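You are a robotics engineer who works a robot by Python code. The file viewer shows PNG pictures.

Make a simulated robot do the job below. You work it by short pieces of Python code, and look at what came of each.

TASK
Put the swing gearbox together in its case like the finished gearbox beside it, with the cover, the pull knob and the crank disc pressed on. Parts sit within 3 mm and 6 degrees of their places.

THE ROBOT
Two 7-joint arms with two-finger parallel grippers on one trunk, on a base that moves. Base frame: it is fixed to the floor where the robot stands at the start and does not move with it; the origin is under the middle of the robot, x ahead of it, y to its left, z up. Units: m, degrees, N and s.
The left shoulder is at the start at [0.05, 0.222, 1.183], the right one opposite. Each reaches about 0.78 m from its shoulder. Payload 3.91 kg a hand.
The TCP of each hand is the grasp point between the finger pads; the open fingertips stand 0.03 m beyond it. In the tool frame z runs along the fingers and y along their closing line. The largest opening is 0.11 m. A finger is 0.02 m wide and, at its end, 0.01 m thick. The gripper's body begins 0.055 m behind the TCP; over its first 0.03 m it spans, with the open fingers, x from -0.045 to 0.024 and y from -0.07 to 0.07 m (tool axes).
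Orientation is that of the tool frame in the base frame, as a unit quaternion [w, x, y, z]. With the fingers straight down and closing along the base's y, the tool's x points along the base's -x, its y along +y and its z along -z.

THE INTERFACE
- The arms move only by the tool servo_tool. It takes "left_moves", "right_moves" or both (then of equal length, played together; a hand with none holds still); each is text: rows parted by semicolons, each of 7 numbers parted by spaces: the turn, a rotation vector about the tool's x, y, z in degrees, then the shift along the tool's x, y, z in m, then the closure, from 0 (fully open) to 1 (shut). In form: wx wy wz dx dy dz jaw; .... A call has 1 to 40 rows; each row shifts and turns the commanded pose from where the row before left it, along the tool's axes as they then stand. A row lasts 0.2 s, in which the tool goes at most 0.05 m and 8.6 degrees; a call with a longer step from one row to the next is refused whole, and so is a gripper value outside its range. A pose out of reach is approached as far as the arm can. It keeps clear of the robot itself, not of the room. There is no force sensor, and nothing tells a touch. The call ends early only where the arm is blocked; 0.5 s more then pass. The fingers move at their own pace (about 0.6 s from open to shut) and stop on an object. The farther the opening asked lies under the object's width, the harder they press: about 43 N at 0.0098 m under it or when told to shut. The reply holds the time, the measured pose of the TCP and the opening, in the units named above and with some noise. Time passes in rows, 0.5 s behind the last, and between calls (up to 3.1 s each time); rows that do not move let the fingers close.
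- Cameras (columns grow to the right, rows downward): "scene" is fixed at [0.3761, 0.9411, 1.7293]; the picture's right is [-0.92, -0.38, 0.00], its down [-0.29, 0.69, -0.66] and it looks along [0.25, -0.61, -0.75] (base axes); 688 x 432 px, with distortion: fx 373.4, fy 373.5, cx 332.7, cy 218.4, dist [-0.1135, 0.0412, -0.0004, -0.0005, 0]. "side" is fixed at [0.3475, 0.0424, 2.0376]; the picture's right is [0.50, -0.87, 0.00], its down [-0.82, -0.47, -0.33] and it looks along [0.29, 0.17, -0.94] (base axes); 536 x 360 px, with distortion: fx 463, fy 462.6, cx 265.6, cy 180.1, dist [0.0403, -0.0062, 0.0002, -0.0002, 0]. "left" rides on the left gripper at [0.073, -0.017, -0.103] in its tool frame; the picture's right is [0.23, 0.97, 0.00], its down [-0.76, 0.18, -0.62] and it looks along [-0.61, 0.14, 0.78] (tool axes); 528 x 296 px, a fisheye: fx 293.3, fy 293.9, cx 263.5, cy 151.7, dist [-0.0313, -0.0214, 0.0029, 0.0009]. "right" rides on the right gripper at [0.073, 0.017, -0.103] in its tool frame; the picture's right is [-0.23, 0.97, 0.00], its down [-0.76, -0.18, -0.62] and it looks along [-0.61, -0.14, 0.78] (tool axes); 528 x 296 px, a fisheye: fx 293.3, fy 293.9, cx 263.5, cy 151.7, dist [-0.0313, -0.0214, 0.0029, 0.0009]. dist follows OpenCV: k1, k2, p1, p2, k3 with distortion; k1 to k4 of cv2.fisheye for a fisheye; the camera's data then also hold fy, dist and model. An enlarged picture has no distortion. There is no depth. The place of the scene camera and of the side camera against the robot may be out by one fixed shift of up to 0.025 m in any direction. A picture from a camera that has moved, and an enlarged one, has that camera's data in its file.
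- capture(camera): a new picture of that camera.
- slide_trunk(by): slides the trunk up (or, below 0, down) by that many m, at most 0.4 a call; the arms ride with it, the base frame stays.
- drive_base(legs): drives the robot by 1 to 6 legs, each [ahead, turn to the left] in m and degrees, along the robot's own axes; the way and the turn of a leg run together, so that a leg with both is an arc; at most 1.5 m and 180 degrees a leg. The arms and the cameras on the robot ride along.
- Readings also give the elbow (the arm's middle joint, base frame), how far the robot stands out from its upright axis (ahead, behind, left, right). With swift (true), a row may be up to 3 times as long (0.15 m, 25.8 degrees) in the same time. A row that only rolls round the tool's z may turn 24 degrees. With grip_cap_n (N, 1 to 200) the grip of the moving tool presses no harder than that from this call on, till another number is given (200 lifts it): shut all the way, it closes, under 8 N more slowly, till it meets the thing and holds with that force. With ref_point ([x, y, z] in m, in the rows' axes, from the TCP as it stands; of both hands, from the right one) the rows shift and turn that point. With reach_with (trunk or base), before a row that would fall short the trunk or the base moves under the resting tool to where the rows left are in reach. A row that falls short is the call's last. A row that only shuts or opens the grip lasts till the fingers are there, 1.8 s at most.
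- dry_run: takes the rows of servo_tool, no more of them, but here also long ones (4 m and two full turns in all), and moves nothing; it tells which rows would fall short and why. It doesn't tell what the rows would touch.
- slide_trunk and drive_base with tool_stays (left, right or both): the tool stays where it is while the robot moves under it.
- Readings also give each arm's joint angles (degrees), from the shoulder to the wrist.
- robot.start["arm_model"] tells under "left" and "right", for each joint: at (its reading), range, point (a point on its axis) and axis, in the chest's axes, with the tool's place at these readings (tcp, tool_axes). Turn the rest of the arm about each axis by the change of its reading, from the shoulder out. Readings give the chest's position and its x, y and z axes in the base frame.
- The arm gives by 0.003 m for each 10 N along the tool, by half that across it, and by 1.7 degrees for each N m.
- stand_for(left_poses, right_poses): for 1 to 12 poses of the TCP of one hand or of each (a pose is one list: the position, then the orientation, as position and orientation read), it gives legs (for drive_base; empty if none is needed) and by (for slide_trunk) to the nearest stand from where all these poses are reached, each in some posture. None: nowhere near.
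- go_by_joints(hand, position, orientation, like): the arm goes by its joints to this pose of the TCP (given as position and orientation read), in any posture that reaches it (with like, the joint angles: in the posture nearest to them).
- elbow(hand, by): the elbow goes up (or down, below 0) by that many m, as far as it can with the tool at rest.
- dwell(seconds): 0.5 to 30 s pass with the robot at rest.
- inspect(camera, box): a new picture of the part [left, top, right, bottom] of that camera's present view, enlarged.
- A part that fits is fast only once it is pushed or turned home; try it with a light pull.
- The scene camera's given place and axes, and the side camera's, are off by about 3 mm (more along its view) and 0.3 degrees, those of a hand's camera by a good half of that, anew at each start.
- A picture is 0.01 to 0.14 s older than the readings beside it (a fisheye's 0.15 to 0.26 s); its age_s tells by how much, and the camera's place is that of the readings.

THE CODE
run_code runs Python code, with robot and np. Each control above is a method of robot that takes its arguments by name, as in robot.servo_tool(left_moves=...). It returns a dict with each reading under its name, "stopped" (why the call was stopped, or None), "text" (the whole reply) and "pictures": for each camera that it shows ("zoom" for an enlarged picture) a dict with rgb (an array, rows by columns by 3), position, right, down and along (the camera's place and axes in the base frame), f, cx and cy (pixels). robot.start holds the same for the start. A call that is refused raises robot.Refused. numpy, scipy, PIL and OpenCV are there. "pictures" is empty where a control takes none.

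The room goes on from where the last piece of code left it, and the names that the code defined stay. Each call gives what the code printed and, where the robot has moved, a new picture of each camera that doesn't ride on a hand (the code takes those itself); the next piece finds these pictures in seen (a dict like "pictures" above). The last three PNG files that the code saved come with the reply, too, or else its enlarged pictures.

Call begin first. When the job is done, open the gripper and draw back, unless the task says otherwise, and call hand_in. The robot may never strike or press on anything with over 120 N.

Request:
begin()

```text
The code runs in /workdir/runs/start0.
t: 0.0
left_position: [0.3163, 0.25, 1.2536]
left_orientation: [0.001, 0.0, 1.0, 0.001]
left_opening: 0.1099
left_joint angles: [-8.2, 133.8, 40.7, 108.7, 140.2, -96.8, 41.5]
left_elbow: [0.0963, 0.4292, 1.3916]
right_position: [0.3337, -0.0737, 1.161]
right_orientation: [0.0, 0.001, 1.0, 0.0]
right_opening: 0.1102
right_joint angles: [112.8, 30.0, -81.5, 112.0, -63.8, 100.2, -94.0]
right_elbow: [0.2952, -0.3539, 1.2879]
trunk travel left (down, up): [-0.425, 0.057]
robot x, y, heading: [-0.0026, -0.0015, 0.1]
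stands out: [0.379, 0.293, 0.503, 0.414]
chest position: [-0.0011, 0.0016, 1.1822]
chest axes: [[1.0, 0.0, 0.0], [0.0, 1.0, 0.0], [0.0, 0.0, 1.0]]
at 0 s; pictures: scene, side
```

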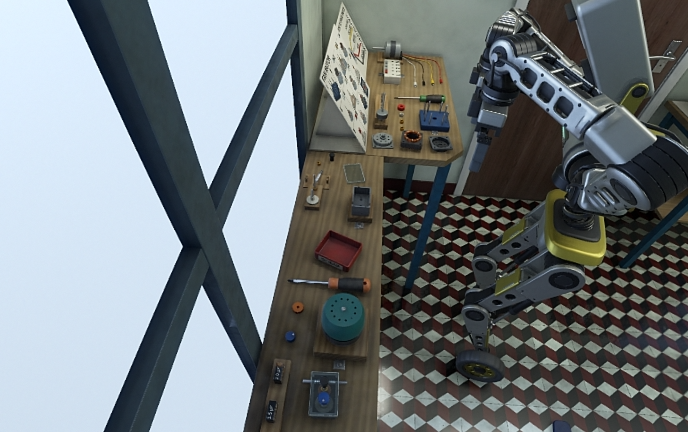

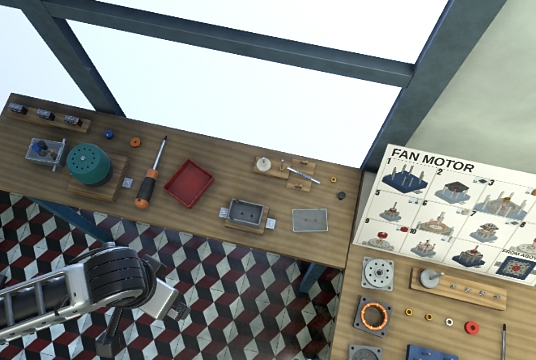

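```python
from PIL import Image
import cv2
print(robot.start.keys())
print(robot.start['arm_model'])
for k,v in robot.start['pictures'].items(): print(k,{a:b for a,b in v.items() if a!='rgb'})
def save(p,name): Image.fromarray(p['rgb']).save(name)
r=robot.inspect(camera='side',box=[210,140,350,240]);save(r['pictures']['zoom'],'a.png');print(r['text'])
r=robot.inspect(camera='side',box=[0,90,140,200]);save(r['pictures']['zoom'],'b.png')
r=robot.inspect(camera='scene',box=[285,140,395,240]);save(r['pictures']['zoom'],'c.png')
```

```text
dict_keys(['stopped', 'text', 't', 'left_position', 'left_orientation', 'left_opening', 'left_joint angles', 'left_elbow', 'right_position', 'right_orientation', 'right_opening', 'right_joint angles', 'right_elbow', 'trunk travel left (down, up)', 'robot x, y, heading', 'stands out', 'chest position', 'chest axes', 'pictures', 'arm_model'])
{'left': {'at': [-8.17, 133.78, 40.68, 108.66, 140.18, -96.81, 41.5], 'range': [[-66.0, 170.0], [-23.0, 147.0], [-147.0, 147.0], [2.0, 144.0], [-164.0, 164.0], [-115.0, 115.0], [-172.0, 172.0]], 'point': [[0.05, 0.1578, 0.0], [0.05, 0.2222, 0.0], [0.0588, 0.2867, 0.0611], [0.0956, 0.4281, 0.211], [0.1712, 0.3782, 0.2373], [0.3167, 0.2493, 0.2609], [0.3168, 0.2493, 0.2059]], 'axis': [[0.0, -1.0, 0.0], [0.9899, 0.0, -0.142], [-0.0983, -0.722, -0.6849], [0.5674, 0.5248, -0.6346], [-0.7431, 0.6583, -0.1201], [-0.6629, -0.7487, -0.0016], [-0.0022, -0.0002, 1.0]], 'slides': [False, False, False, False, False, False, False], 'tcp': [0.3171, 0.2493, 0.0709], 'tool_axes': [[-1.0, 0.0004, -0.0022], [0.0004, 1.0, 0.0002], [0.0022, 0.0002, -1.0]]}, 'right': {'at': [112.82, 30.04, -81.5, 112.04, -63.8, 100.24, -94.05], 'range': [[-66.0, 170.0], [-23.0, 147.0], [-147.0, 147.0], [2.0, 144.0], [-164.0, 164.0], [-115.0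, 115.0], [-172.0, 172.0]], 'point': [[0.05, -0.1578, 0.0], [0.05, -0.2222, 0.0], [0.1212, -0.2669, 0.03], [0.2954, -0.3541, 0.1065], [0.3197, -0.2665, 0.1316], [0.3335, -0.0743, 0.1665], [0.3335, -0.0742, 0.1115]], 'axis': [[0.0, -1.0, 0.0], [0.3879, 0.0, -0.9217], [0.7979, -0.5006, 0.3358], [-0.4518, -0.128, 0.8829], [0.0705, 0.9815, 0.1783], [-0.9974, 0.0716, 0.0001], [0.0, 0.0006, -1.0]], 'slides': [False, False, False, False, False, False, False], 'tcp': [0.3335, -0.0742, -0.0235], 'tool_axes': [[-1.0, 0.001, 0.0], [0.001, 1.0, 0.0006], [0.0, 0.0006, -1.0]]}}
scene {'position': array([0.3761, 0.9411, 1.7293]), 'right': array([-0.9245, -0.3811,  0.    ]), 'down': array([-0.2861,  0.6941, -0.6606]), 'along': array([ 0.2517, -0.6108, -0.7507]), 'f': 373.4, 'cx': 332.7, 'cy': 218.4, 'fy': 373.5, 'dist': array([-0.1135,  0.0412, -0.0004, -0.0005,  0.    ]), 'model': 'radial', 'age_s': 0.053}
right {'position': array([ 0.2601, -0.0575,  1.2646]), 'right': array([2.279e-01, 9.737e-01, 6.000e-04]), 'down': array([ 0.7612, -0.1785,  0.6235]), 'along': array([ 0.6071, -0.1416, -0.7819]), 'f': 293.3, 'cx': 263.5, 'cy': 151.7, 'fy': 293.9, 'dist': array([-0.0313, -0.0214,  0.0029,  0.0009]), 'model': 'fisheye', 'age_s': 0.207}
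left {'position': array([0.2446, 0.2326, 1.357 ]), 'right': array([-2.260e-01,  9.741e-01,  2.000e-04]), 'down': array([0.7608, 0.1764, 0.6245]), 'along': array([ 0.6083,  0.1412, -0.781 ]), 'f': 293.3, 'cx': 263.5, 'cy': 151.7, 'fy': 293.9, 'dist': array([-0.0313, -0.0214,  0.0029,  0.0009]), 'model': 'fisheye', 'age_s': 0.233}
side {'position': array([0.3475, 0.0424, 2.0376]), 'right': array([ 0.5015, -0.8652,  0.    ]), 'down': array([-0.8152, -0.4725, -0.3349]), 'along': array([ 0.2897,  0.1679, -0.9423]), 'f': 463.0, 'cx': 265.6, 'cy': 180.1, 'fy': 462.6, 'dist': array([ 0.0403, -0.0062,  0.0002, -0.0002,  0.    ]), 'model': 'radial', 'age_s': 0.048}
3.57 times; it has an f, cx and cy of its own
at 0 s; pictures: a.png, b.png, c.png
```

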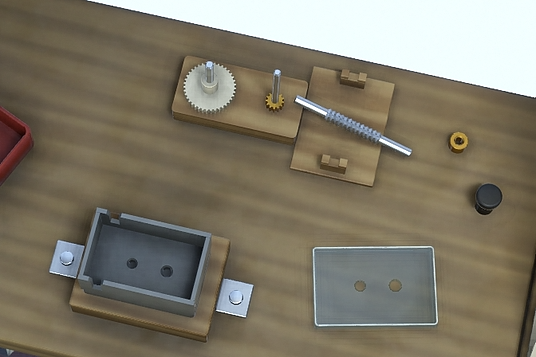

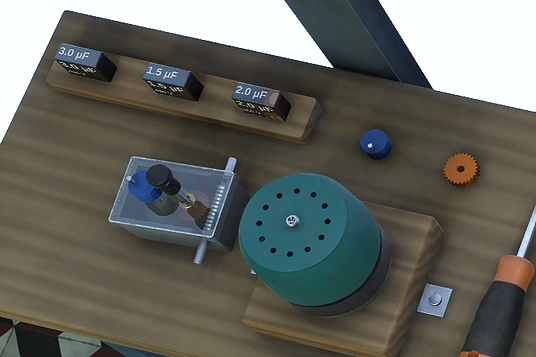

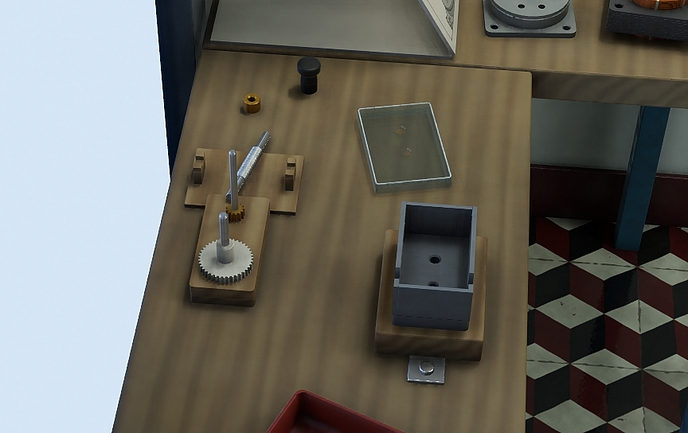

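```python
r=robot.inspect(camera='side',box=[15,125,82,175]);save(r['pictures']['zoom'],'a.png');print(r['text'])
r=robot.inspect(camera='scene',box=[285,360,375,425]);save(r['pictures']['zoom'],'b.png')
r=robot.inspect(camera='side',box=[245,145,345,205]);save(r['pictures']['zoom'],'c.png')
```

```text
7.19 times; it has an f, cx and cy of its own
at 0 s; pictures: a.png, b.png, c.png
```

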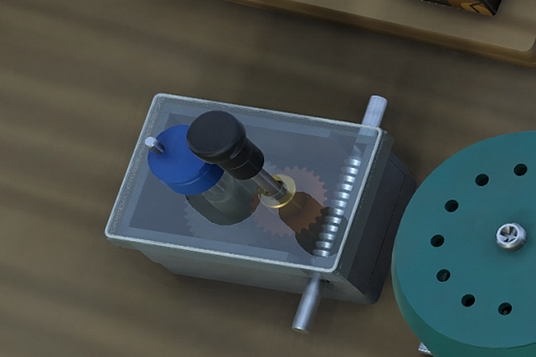

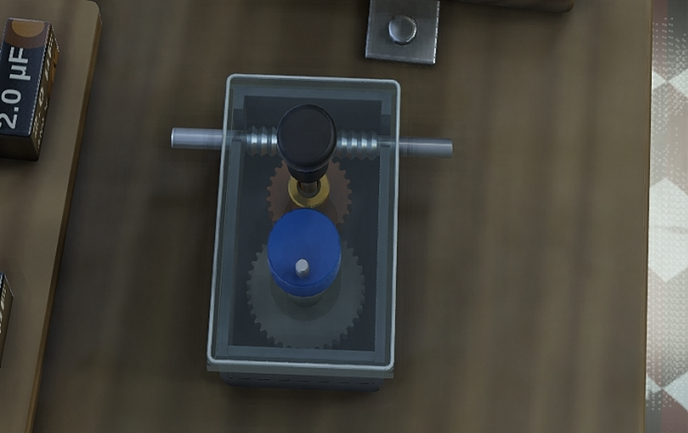

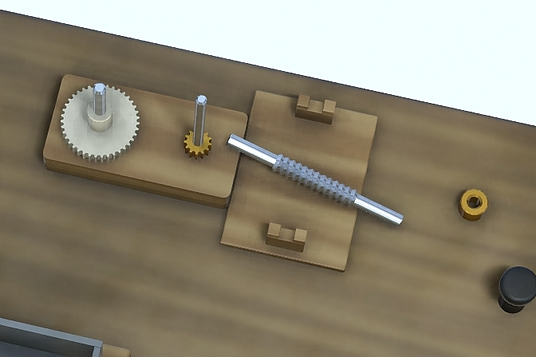

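```python
r=robot.inspect(camera='side',box=[345,135,536,295]);save(r['pictures']['zoom'],'a.png');print(r['text'])
r=robot.inspect(camera='scene',box=[270,220,390,350]);save(r['pictures']['zoom'],'b.png')
r=robot.inspect(camera='scene',box=[295,150,365,215]);save(r['pictures']['zoom'],'c.png')
```

```text
2.24 times; it has an f, cx and cy of its own
at 0 s; pictures: a.png, b.png, c.png
```

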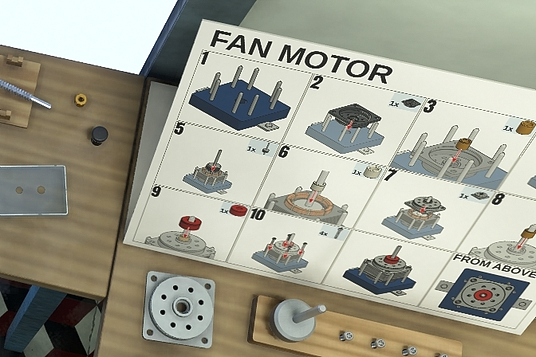

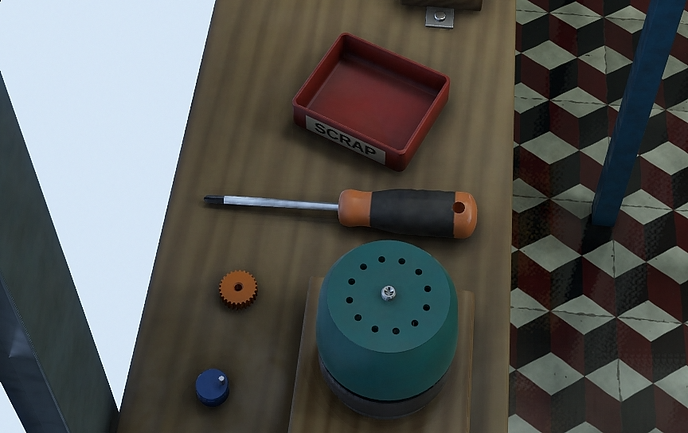

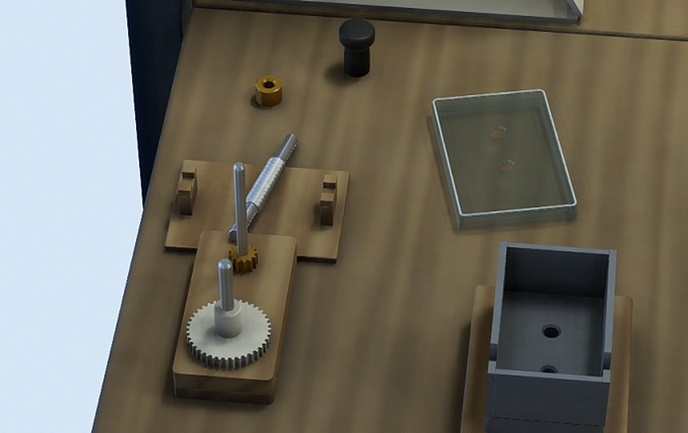

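```python
from scipy.spatial.transform import Rotation as Rot
def ray(p,u,v):
    f=p['f'];fy=p.get('fy',f);K=np.array([[f,0,p['cx']],[0,fy,p['cy']],[0,0,1.]])
    m=p.get('model')
    pt=np.array([[[u,v]]],float)
    if m=='fisheye': x,y=cv2.fisheye.undistortPoints(pt,K,np.array(p['dist'],float))[0,0]
    elif m=='radial': x,y=cv2.undistortPoints(pt,K,np.array(p['dist'],float))[0,0]
    else: x,y=(u-p['cx'])/f,(v-p['cy'])/fy
    d=x*np.array(p['right'])+y*np.array(p['down'])+np.array(p['along'])
    return np.array(p['position'],float),d/np.linalg.norm(d)
def proj(p,P):
    P=np.atleast_2d(np.array(P,float))
    R=np.array([p['right'],p['down'],p['along']]);c=(P-p['position'])@R.T
    f=p['f'];fy=p.get('fy',f);K=np.array([[f,0,p['cx']],[0,fy,p['cy']],[0,0,1.]])
    m=p.get('model')
    if m=='fisheye': o=cv2.fisheye.projectPoints(c[None],np.zeros(3),np.zeros(3),K,np.array(p['dist'],float))[0][0]
    elif m=='radial': o=cv2.projectPoints(c,np.zeros(3),np.zeros(3),K,np.array(p['dist'],float))[0][:,0]
    else: o=np.c_[c[:,0]/c[:,2]*f+p['cx'],c[:,1]/c[:,2]*fy+p['cy']]
    return o
def onz(p,u,v,z):
    o,d=ray(p,u,v);return o+d*(z-o[2])/d[2]
def tri(*obs):
    A=np.zeros((3,3));b=np.zeros(3);rs=[]
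    for p,u,v in obs:
        o,d=ray(p,u,v);M=np.eye(3)-np.outer(d,d);A+=M;b+=M@o;rs.append((o,M))
    X=np.linalg.solve(A,b)
    return X,[round(float(np.linalg.norm(M@(X-o)))*1000,2) for o,M in rs]
np.set_printoptions(precision=4,suppress=True,linewidth=160)
def zoom(cam,box,name=None):
    p=robot.inspect(camera=cam,box=[int(round(b)) for b in box])['pictures']['zoom']
    if name: save(p,name)
    return p
sA=zoom('side',[210,140,350,240]); cA=zoom('scene',[285,140,395,240])
sB=zoom('side',[15,125,82,175]); cB=zoom('scene',[285,360,375,425])
print({a:b for a,b in sA.items() if a!='rgb'})
for n,a,b in [('collar',(458,140),(251,98)),('knob',(488,195),(309,64)),('geartop',(210,65),(222,214)),('piniontop',(277,73),(232,152)),('hole1',(132,263),(433,284)),('hole2',(166,271),(435,260)),
 ('screw',(66,258),(426,367)),('coverhole1',(360,286),(406,152)),('coverhole2',(395,285),(400,130)),('caseA',(98,209),(393,287)),('caseB',(211,234),(401,203)),('caseC',(194,302),(477,207)),('caseD',(77,276),(473,291)),('wormA',(297,100),(227,199)),('wormB',(411,152),(268,133))]:
    print(n,*tri((sA,*a),(cA,*b)))
for n,a,b in [('fknob',(216,136),(306,135)),('fpin',(151,142),(302,266)),('fw1',(379,98),(173,138)),('fw2',(300,329),(452,149)),('c1',(157,95),(209,364)),('c2',(382,130),(228,76)),('c3',(333,270),(400,81)),('c4',(106,235),(393,369))]:
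    print(n,*tri((sB,*a),(cB,*b)))
```

```text
{'position': array([0.3475, 0.0424, 2.0376]), 'right': array([ 0.5015, -0.8652,  0.    ]), 'down': array([-0.8152, -0.4725, -0.3349]), 'along': array([ 0.2897,  0.1679, -0.9423]), 'f': 1655.0, 'cx': 216.5, 'cy': 143.2, 'age_s': 0.048}
collar [0.7741 0.0922 0.9399] [1.61, 1.61]
knob [0.7425 0.0552 0.9547] [1.16, 1.16]
geartop [0.7182 0.2615 0.9909] [1.98, 1.98]
piniontop [0.7309 0.2168 1.0039] [1.69, 1.69]
hole1 [0.5774 0.2407 0.9609] [1.41, 1.41]
hole2 [0.5841 0.2182 0.9596] [1.17, 1.17]
screw [0.5638 0.2871 0.9332] [1.71, 1.71]
coverhole1 [0.6465 0.1015 0.9373] [1.21, 1.21]
coverhole2 [0.6589 0.0811 0.9379] [1.11, 1.11]
caseA [0.5932 0.275  0.9852] [1.82, 1.82]
caseB [0.6155 0.2012 0.9854] [1.43, 1.43]
caseC [0.5683 0.1872 0.9873] [0.16, 0.16]
caseD [0.5453 0.2621 0.9887] [0.82, 0.82]
wormA [0.7422 0.2044 0.9452] [2.19, 2.19]
wormB [0.7506 0.117  0.9337] [0.5, 0.5]
fknob [0.4753 0.7385 1.0088] [1.98, 1.98]
fpin [0.4644 0.7681 0.9914] [1.82, 1.82]
fw1 [0.5235 0.7387 0.948 ] [1.74, 1.74]
fw2 [0.4392 0.7073 0.9474] [1.44, 1.44]
c1 [0.4826 0.7971 0.9639] [1.84, 1.84]
c2 [0.5118 0.7191 0.9651] [2.02, 2.02]
c3 [0.4605 0.6998 0.9662] [1.41, 1.41]
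c4 [0.4316 0.7775 0.9644] [1.55, 1.55]
at 0 s; pictures: 012_zoom.png, 013_zoom.png, 014_zoom.png
```

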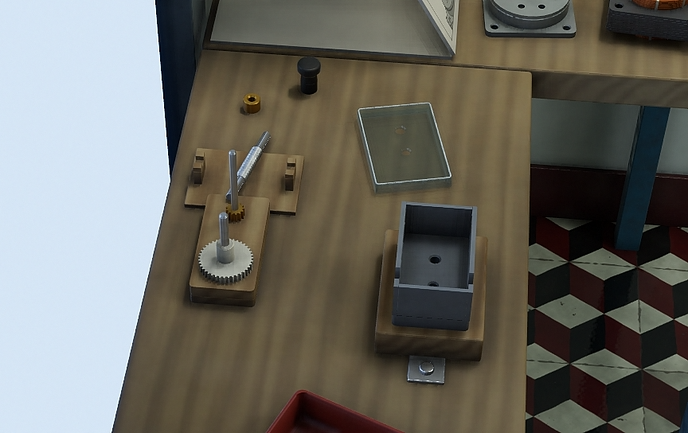

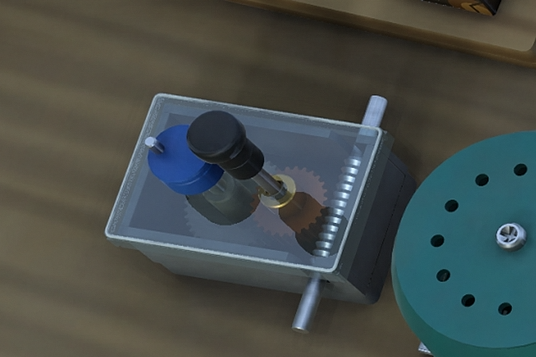

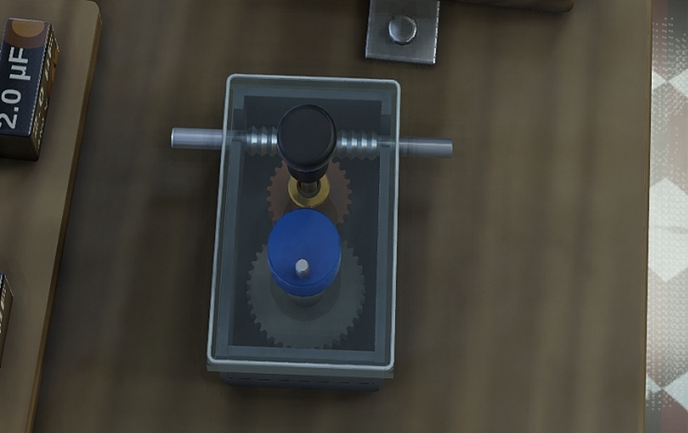

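```python
S=robot.start['pictures']['scene'];D=robot.start['pictures']['side']
for n,uv in [('edge near',(378,431)),('edge far',(383,156)),('t2 corner',(450,165)),('t2 corner b',(462,152)),('t2 far',(442,56)),('back',(305,152)),('back2',(243,431)),('orange',(297,307)),('disc',(290,336))]:
    print(n,onz(S,*uv,0.928))
for n,uv in [('edge',(0,190)),('edge2',(345,269)),('t2',(335,359)),('orange',(135,142)),('disc',(108,134)),('motor',(88,162))]:
    print(n,onz(D,*uv,0.928))
for n,uv in [('wheelL',(478,368)),('leg',(409,290)),('leg2',(408,195))]:
    print(n,onz(S,*uv,0.0 if 'leg' in n else 0.08))
Image.fromarray(S['rgb']).resize((1376,864),Image.LANCZOS).save('a.png')
Image.fromarray(robot.start['pictures']['left']['rgb']).resize((1056,592),Image.LANCZOS).save('b.png')
Image.fromarray(robot.start['pictures']['right']['rgb']).resize((1056,592),Image.LANCZOS).save('c.png')
```

```text
edge near [0.3523 0.7665 0.928 ]
edge far [ 0.5947 -0.0345  0.928 ]
t2 corner [ 0.3745 -0.0776  0.928 ]
t2 corner b [ 0.3478 -0.1639  0.928 ]
t2 far [ 0.5538 -0.8854  0.928 ]
back [0.8466 0.0467 0.928 ]
back2 [0.5957 0.8683 0.928 ]
orange [0.6163 0.5811 0.928 ]
disc [0.599  0.6533 0.928 ]
edge [0.334  0.7998 0.928 ]
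edge2 [ 0.5892 -0.0355  0.928 ]
t2 [ 0.4006 -0.1052  0.928 ]
orange [0.6091 0.5881 0.928 ]
disc [0.5925 0.6622 0.928 ]
motor [0.503  0.6588 0.928 ]
wheelL [-0.0095  0.1742  0.08  ]
leg [ 0.3872 -0.1516  0.    ]
leg2 [ 0.5768 -0.8434 -0.    ]
at 0 s; pictures: a.png, b.png, c.png
```

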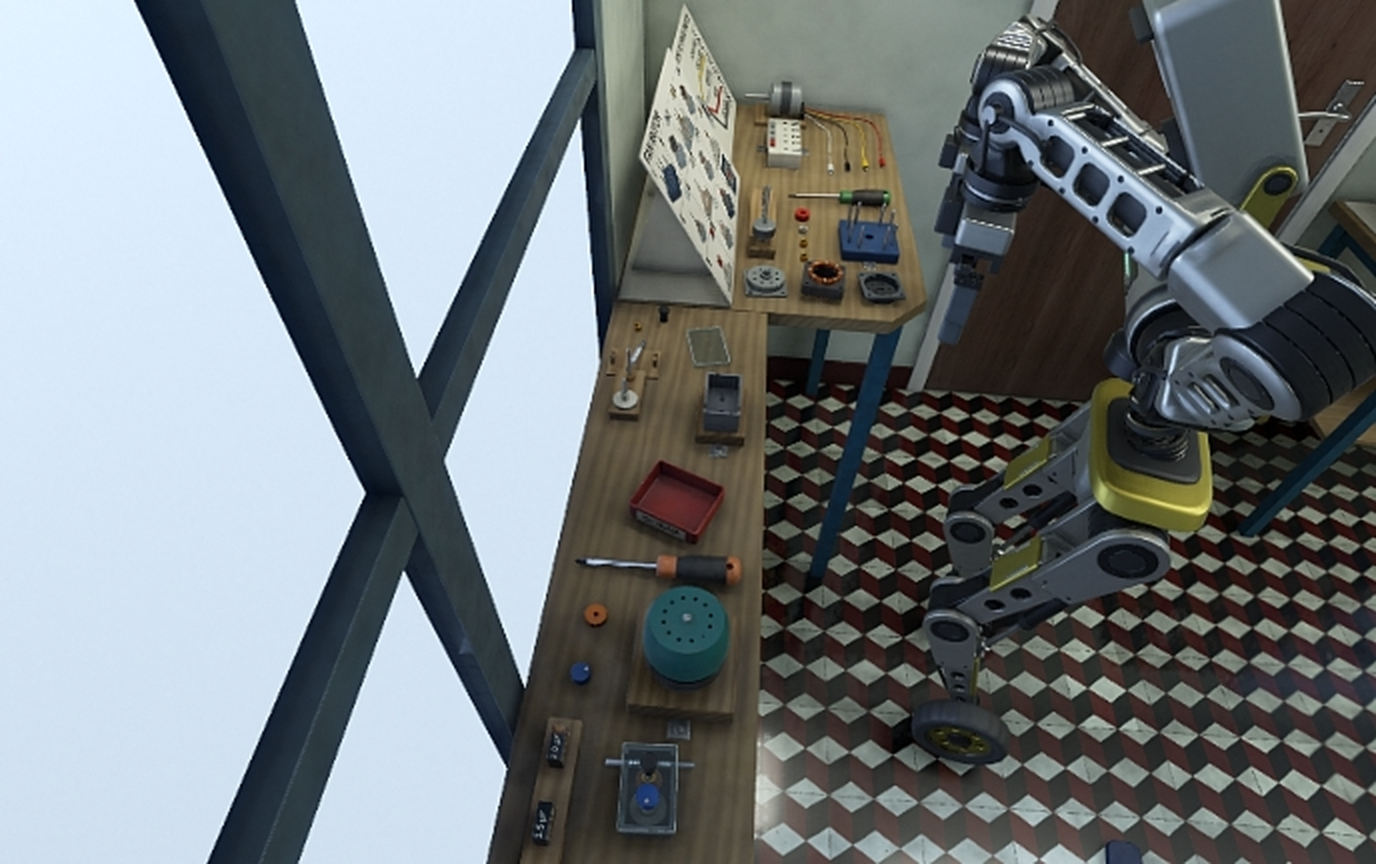

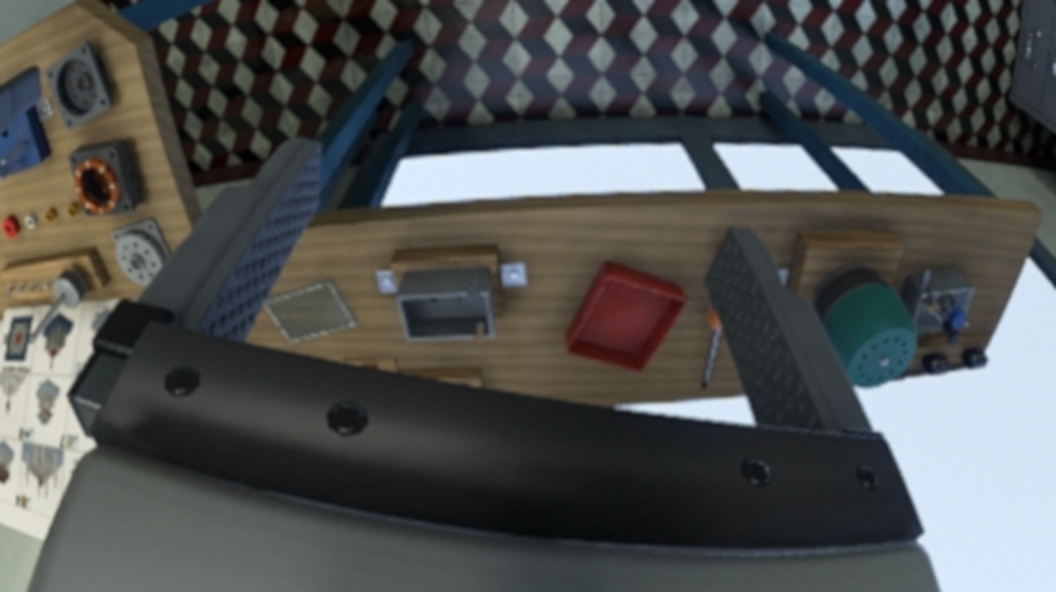

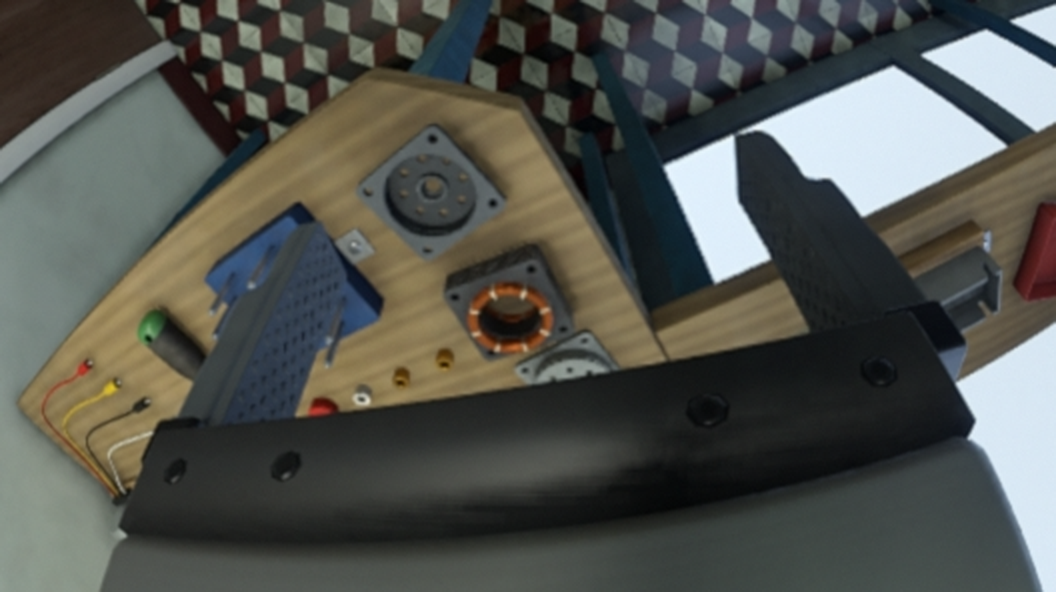

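```python
th=np.radians(16.8);U=np.array([np.cos(th),np.sin(th),0]);V=np.array([-np.sin(th),np.cos(th),0]);Z=np.array([0,0,1.])
BR=np.c_[U,V,Z]
def tob(P): return np.array(P)@BR
def fromb(P): return np.array(P)@BR.T
for n,a,b in [('poster TL',(390,144),(320,78)),('poster BL',(354,243),(365,151)),('motor top',(85,160),(343,309))]:
    X,e=tri((D,*a),(S,*b));print(n,X,tob(X),e)
r=robot.capture(camera='left');print(r.keys(),r['text'])
def Rdown(yaw):  # yaw in degrees, base frame; 0: tool x along -x
    return Rot.from_euler('z',yaw,degrees=True).as_matrix()@np.diag([-1.,1,-1])
def quat(R):
    q=Rot.from_matrix(R).as_quat();return [q[3],q[0],q[1],q[2]]
def Rq(q): return Rot.from_quat([q[1],q[2],q[3],q[0]]).as_matrix()
def pose(b,yaw=16.8): return [float(x) for x in list(fromb(b))+quat(Rdown(yaw))]
r=robot.stand_for(left_poses=[pose([.756,.38,.95]),pose([.76,.455,.95]),pose([.622,.052,1.0]),pose([.667,.57,1.1])],right_poses=[pose([.768,-.136,.95]),pose([.727,-.162,.95]),pose([.763,.042,.98]),pose([.622,.052,1.0])])
print(r['text'])
```

```text
poster TL [0.7962 0.0175 1.1954] [ 0.7673 -0.2133  1.1954] [0.49, 0.49]
poster BL [ 0.6551 -0.0256  0.9366] [ 0.6197 -0.2138  0.9366] [1.37, 1.37]
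motor top [0.4901 0.6026 1.0457] [0.6433 0.4353 1.0457] [3.0, 3.0]
dict_keys(['stopped', 'text', 'taken', 'pictures']) taken
legs: [[0.0, 36.9], [0.375, 0.0], [0.0, -36.9]]
by: 0.0
at 0 s; pictures: scene, side
```

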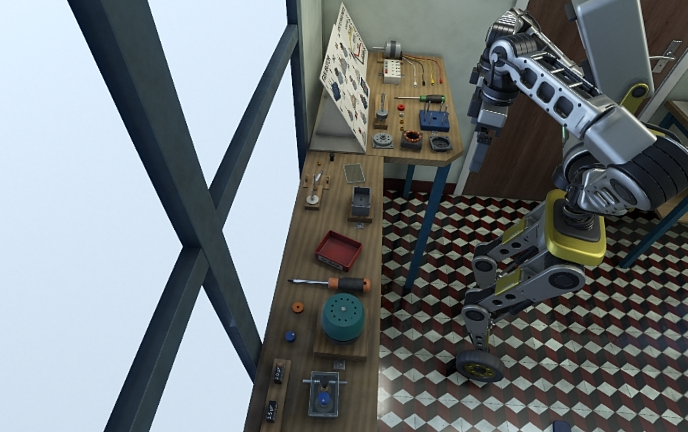

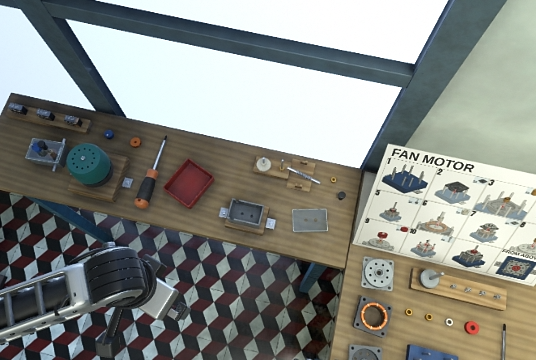

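```python
ref={}
for n,b in [('case',[.622,.052,.96]),('gears',[.763,.02,.96]),('worm',[.763,-.06,.94]),('cover',[.651,-.102,.93]),('knob',[.745,-.15,.94]),('orange',[.757,.42,.93]),('fin',[.667,.57,.96])]:
    for cam,P,w,h in [('side',D,76,51),('scene',S,100,63)]:
        c=proj(P,fromb(b))[0]
        x0=np.clip(c[0]-w/2,0,P['rgb'].shape[1]-w);y0=np.clip(c[1]-h/2,0,P['rgb'].shape[0]-h)
        ref[n,cam]=zoom(cam,[x0,y0,x0+w,y0+h])
def mosaic(ims,name,cols=2):
    ims=[i['rgb'] if isinstance(i,dict) else np.array(i) for i in ims]
    H=max(i.shape[0] for i in ims);W=max(i.shape[1] for i in ims);rows=(len(ims)+cols-1)//cols
    o=np.zeros((H*rows,W*cols,3),np.uint8)
    for k,i in enumerate(ims): o[k//cols*H:k//cols*H+i.shape[0],k%cols*W:k%cols*W+i.shape[1]]=i
    Image.fromarray(o).save(name)
mosaic([ref[n,c] for n in ['case','cover'] for c in ['side','scene']],'a.png')
mosaic([ref[n,c] for n in ['orange','knob'] for c in ['side','scene']],'b.png')
r=robot.drive_base(legs=[[0,34.0],[0.32,0],[0,-17.3]]);print(r['text'])
```

```text
t: 5.1
left_position: [0.4938, 0.5126, 1.2542]
left_orientation: [0.001, -0.15, 0.989, 0.0]
left_opening: 0.1099
left_joint angles: [-8.2, 133.8, 40.7, 108.6, 140.2, -96.8, 41.5]
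left_elbow: [0.2311, 0.6181, 1.3929]
right_position: [0.6045, 0.2091, 1.1589]
right_orientation: [0.0, -0.148, 0.989, 0.0]
right_opening: 0.1102
right_joint angles: [112.7, 30.0, -81.5, 112.0, -63.9, 100.3, -94.0]
right_elbow: [0.6536, -0.0704, 1.2877]
trunk travel left (down, up): [-0.425, 0.057]
robot x, y, heading: [0.2656, 0.1806, 17.4]
stands out: [0.379, 0.293, 0.502, 0.414]
chest position: [0.2637, 0.182, 1.1826]
chest axes: [[0.9558, 0.294, -0.0001], [-0.294, 0.9558, 0.0], [0.0001, 0.0, 1.0]]
at 5 s; pictures: scene, side, a.png, b.png
```

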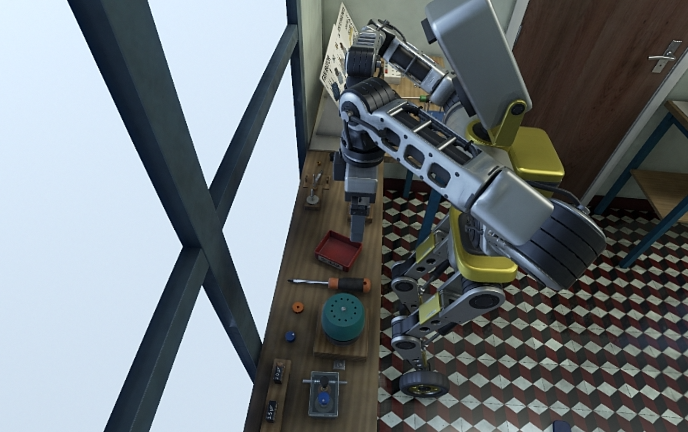

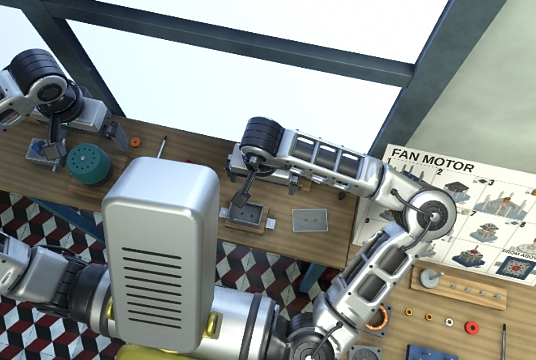

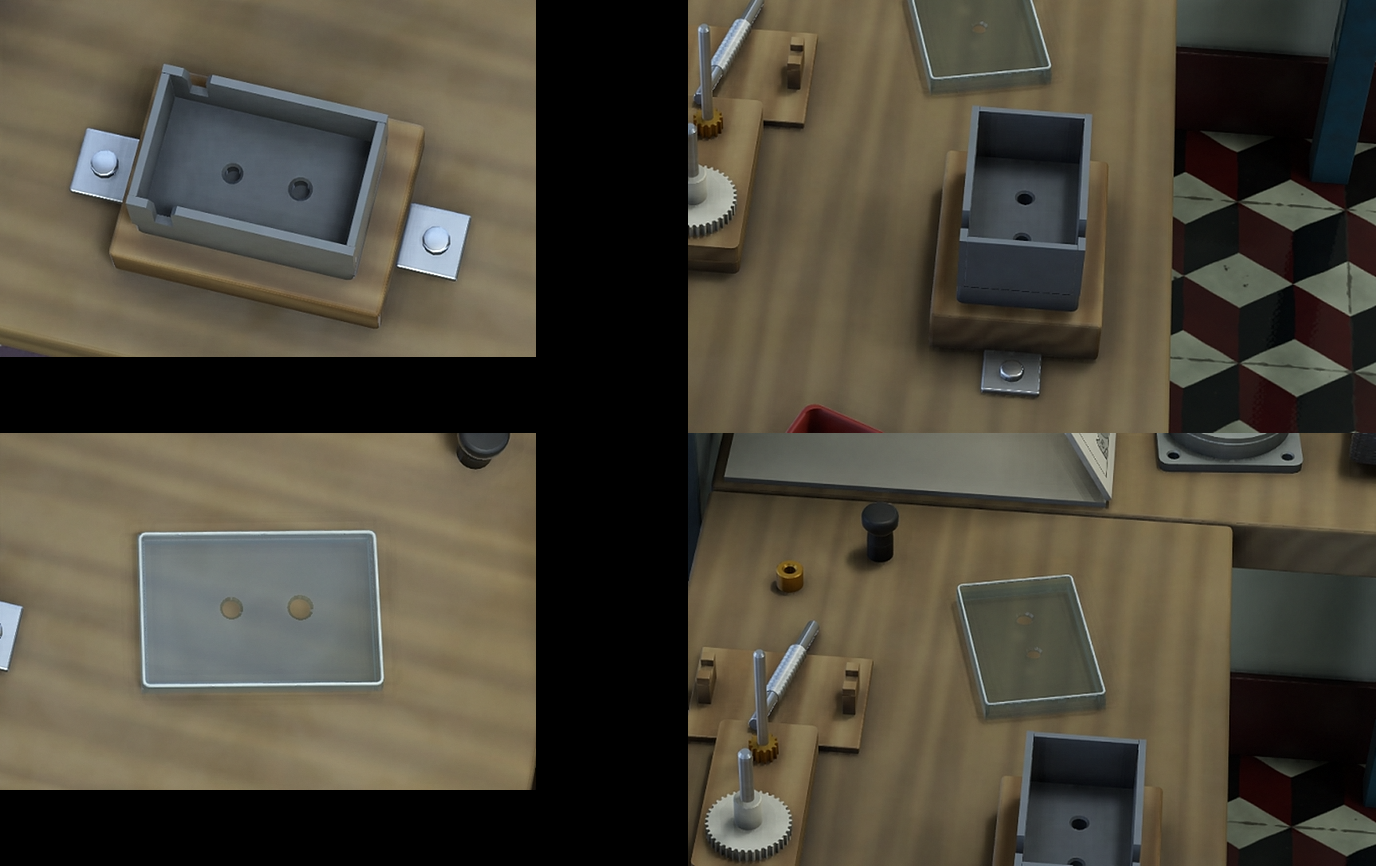

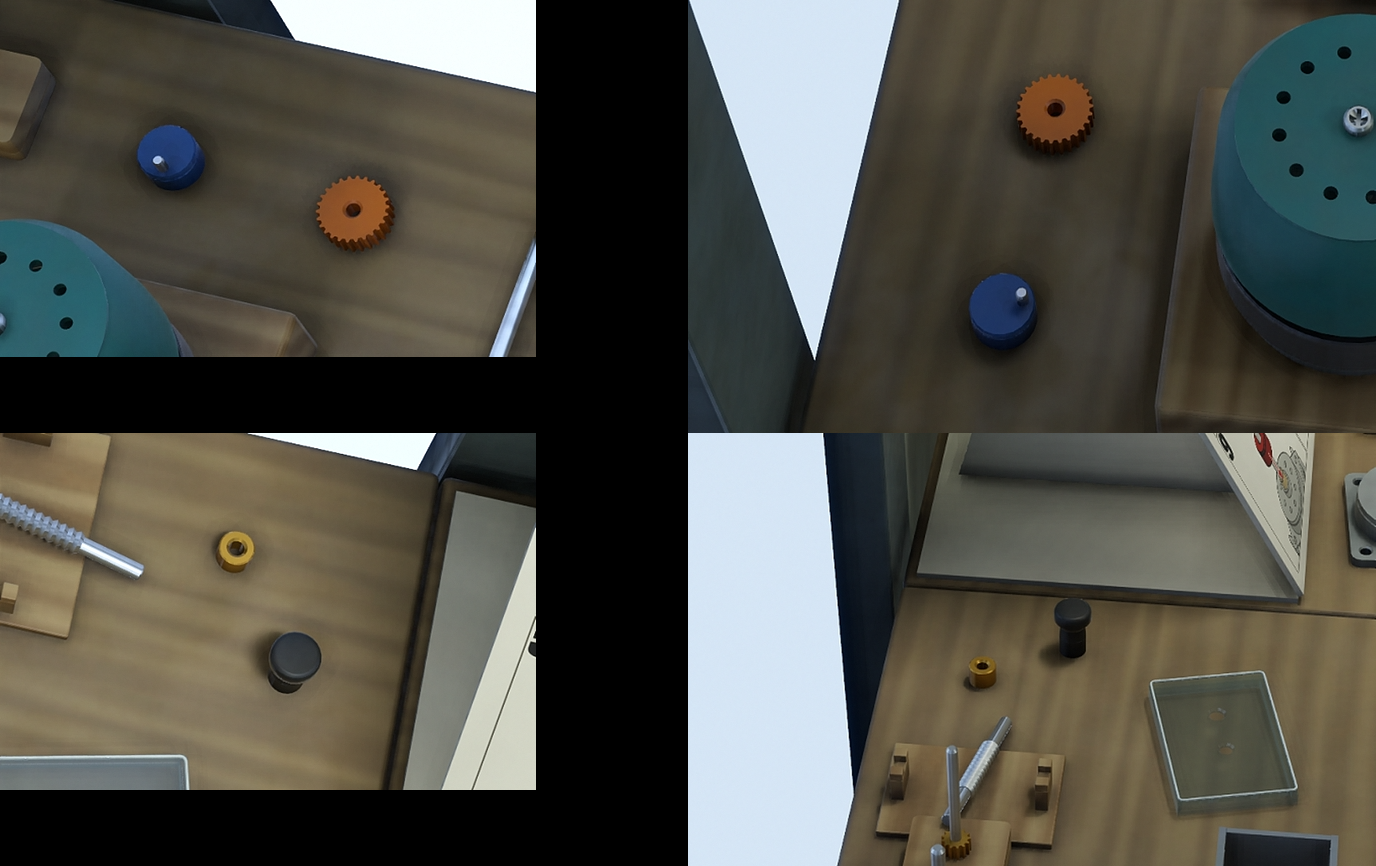

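```python
st={}
def upd(r):
    if 'left_position' in r:
        for h in ('left','right'):
            st[h]=dict(p=np.array(r[h+'_position']),R=Rq(r[h+'_orientation']),o=r[h+'_opening'],e=np.array(r[h+'_elbow']),j=r[h+'_joint angles'])
        st['r']=r
    return r
upd(r)
jaw={'left':0.,'right':0.}
def RB(yaw=0,tx=0,ty=0):
    # tool down in bench frame, yaw about z; then tilt about tool x, y (deg); returns base-frame matrix
    return Rdown(16.8+yaw)@Rot.from_euler('xy',[tx,ty],degrees=True).as_matrix()
def rows_to(p0,R0,p1,R1,j,step=0.04,astep=8.0):
    rv=Rot.from_matrix(R0.T@R1).as_rotvec(degrees=True)
    n=int(max(1,np.ceil(np.linalg.norm(p1-p0)/step),np.ceil(np.linalg.norm(rv)/astep)))
    rows=[];R=R0.copy()
    for i in range(n):
        d=R.T@(p1-p0)/n
        rows.append(list(rv/n)+list(d)+[j]);R=R@Rot.from_rotvec(rv/n,degrees=True).as_matrix()
    return rows
def txt(rows): return '; '.join(' '.join('%.6f'%x for x in r) for r in rows)
def show(h):
    s=st[h];Rb=BR.T@s['R']
    print(h,'b',tob(s['p']),'z',Rb[:,2],'yaw %.2f'%np.degrees(np.arctan2(-Rb[0,1],Rb[1,1])),'open',s['o'],'elb',tob(s['e']),s['j'])
def send(h,rows,**kw):
    for i in range(0,len(rows),40):
        r=upd(robot.servo_tool(**{h+'_moves':txt(rows[i:i+40])},**kw))
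        if r['stopped']: print('STOPPED',r['stopped']);break
    return r
def path(h,wps,j=None,step=0.04):
    p,R=st[h]['p'],st[h]['R'];rows=[]
    for b,R1 in wps:
        p1=fromb(b);R1=R if R1 is None else R1
        rows+=rows_to(p,R,p1,R1,jaw[h] if j is None else j,step);p,R=p1,R1
    return rows
def go(h,b,R=None,j=None,step=0.04,quiet=False,**kw):
    if j is not None: jaw[h]=j
    r=send(h,path(h,[(b,R)],None,step),**kw)
    if not quiet: show(h)
    return r
def dry(h,wps):
    r=robot.dry_run(**{h+'_moves':txt(path(h,wps)[:40])});print(r['text'])
def cap(cam,name=None,s=2):
    p=robot.capture(camera=cam)['pictures'][cam]
    if name: Image.fromarray(p['rgb']).resize((p['rgb'].shape[1]*s,p['rgb'].shape[0]*s),Image.LANCZOS).save(name)
    return p
def zat(cam,b,w=100,name=None,p=None):
    p=p or cap(cam);H,W=p['rgb'].shape[:2];h=w*H/W
    c=proj(p,fromb(b))[0]
    x0=np.clip(c[0]-w/2,0,W-w);y0=np.clip(c[1]-h/2,0,H-h)
    return zoom(cam,[x0,y0,x0+w,y0+h],name)
show('left');show('right')
dry('left',[([.63,.57,1.254],RB()),([.63,.57,1.10],RB())])
```

```text
left b [0.6209 0.348  1.2542] z [ 0.002  -0.0003 -1.    ] yaw 0.45 open 0.1099 elb [0.3999 0.5249 1.3929] [-8.2, 133.8, 40.7, 108.6, 140.2, -96.8, 41.5]
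right b [0.6391 0.0255 1.1589] z [ 0.  0. -1.] yaw 0.22 open 0.1102 elb [ 0.6054 -0.2563  1.2877] [112.7, 30.0, -81.5, 112.0, -63.9, 100.3, -94.0]
every row is in reach
at 5 s; pictures: scene, side
```

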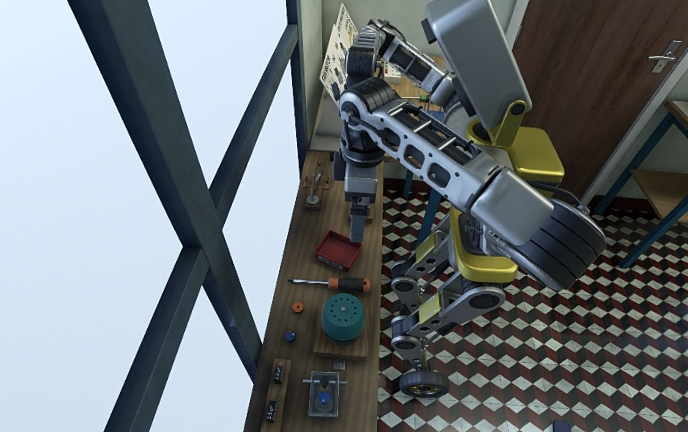

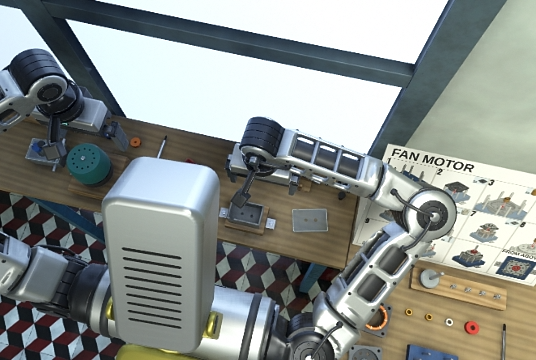

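```python
go('left',[.65,.57,1.254],RB());go('left',[.65,.57,1.10],RB())
p=cap('left','a.png');f1=zat('left',[.667,.57,.96],180,'b.png',p)
print(f1['rgb'].shape)
```

```text
left b [0.6504 0.5696 1.2531] z [ 0.002  -0.0003 -1.    ] yaw -0.36 open 0.1099 elb [0.376  0.5619 1.3551] [-1.1, 124.5, 15.0, 82.4, 123.8, -105.5, 1.5]
left b [0.6498 0.5707 1.0999] z [-0.0037  0.0026 -1.    ] yaw 0.22 open 0.1099 elb [0.3622 0.6037 1.2792] [5.9, 109.1, -1.7, 101.4, 109.4, -90.5, 10.2]
(528, 528, 3)
at 8 s; pictures: scene, side, a.png, b.png
```

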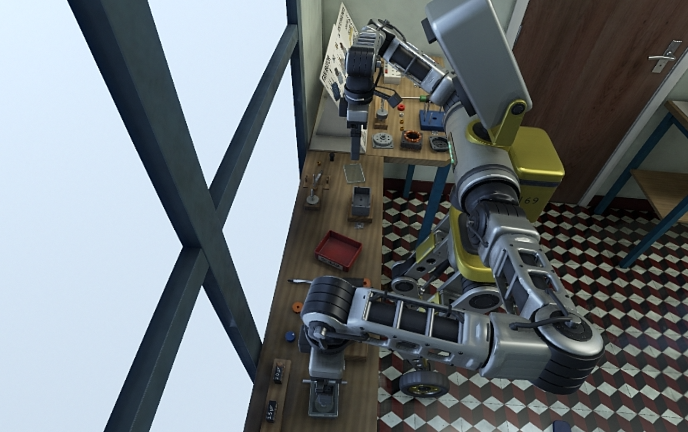

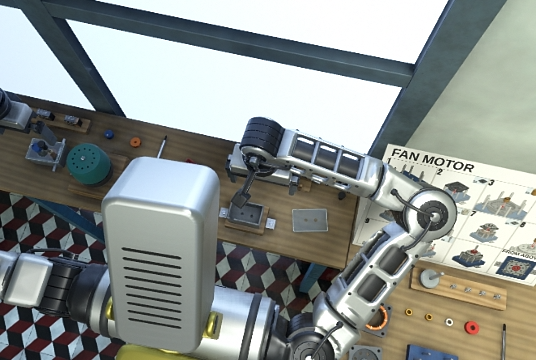

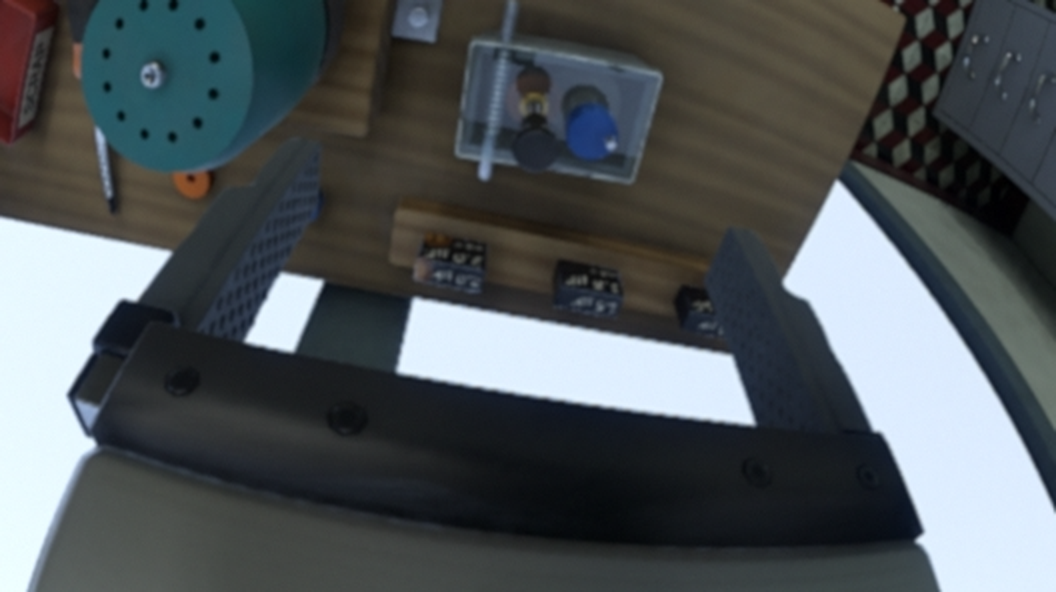

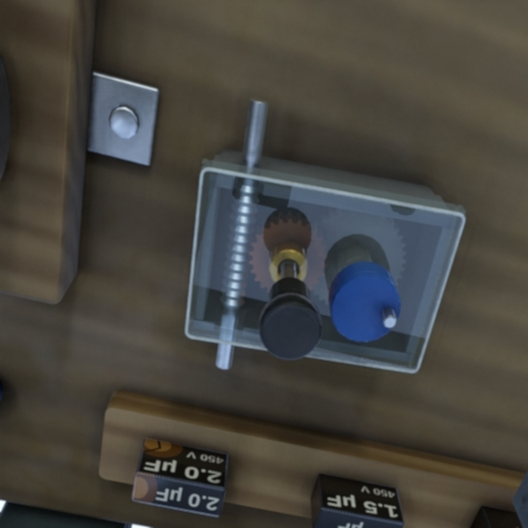

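```python
def big(p,name,s=2,gam=1.0):
    a=(255*(p['rgb']/255.)**gam).astype(np.uint8)
    Image.fromarray(a).resize((a.shape[1]*s,a.shape[0]*s),Image.BICUBIC).save(name)
F={}
go('left',[.69,.585,1.075],RB())
F[1]=zat('left',[.667,.57,.965],120);big(F[1],'a.png',2,.7)
go('left',[.58,.585,1.075],RB())
F[2]=zat('left',[.667,.57,.965],120);big(F[2],'b.png',2,.7)
go('left',[.667,.62,1.09],RB())
go('left',[.667,.66,1.09],RB(-90))
F[3]=zat('left',[.667,.57,.965],110);big(F[3],'c.png',2,.7)
```

```text
left b [0.6891 0.5839 1.0756] z [-0.004   0.0006 -1.    ] yaw 0.34 open 0.1099 elb [0.4036 0.5941 1.2927] [-15.5, 113.0, 10.2, 92.0, 111.9, -83.3, 5.8]
left b [0.5815 0.5857 1.073 ] z [ 0.0073 -0.0051 -1.    ] yaw -0.36 open 0.1099 elb [0.2938 0.5902 1.3034] [33.2, 118.8, -37.1, 112.5, 112.2, -80.3, 3.2]
left b [0.6674 0.6197 1.0918] z [-0.0023 -0.0017 -1.    ] yaw 0.22 open 0.1099 elb [0.3798 0.6013 1.2708] [-4.6, 107.4, 5.3, 89.1, 107.4, -90.8, 0.5]
left b [0.6661 0.6621 1.091 ] z [-0.0019  0.006  -1.    ] yaw -90.54 open 0.1099 elb [0.3838 0.6069 1.2529] [-9.3, 103.5, 12.2, 80.6, 102.5, -94.6, -97.1]
at 14 s; pictures: scene, side, a.png, b.png, c.png
```

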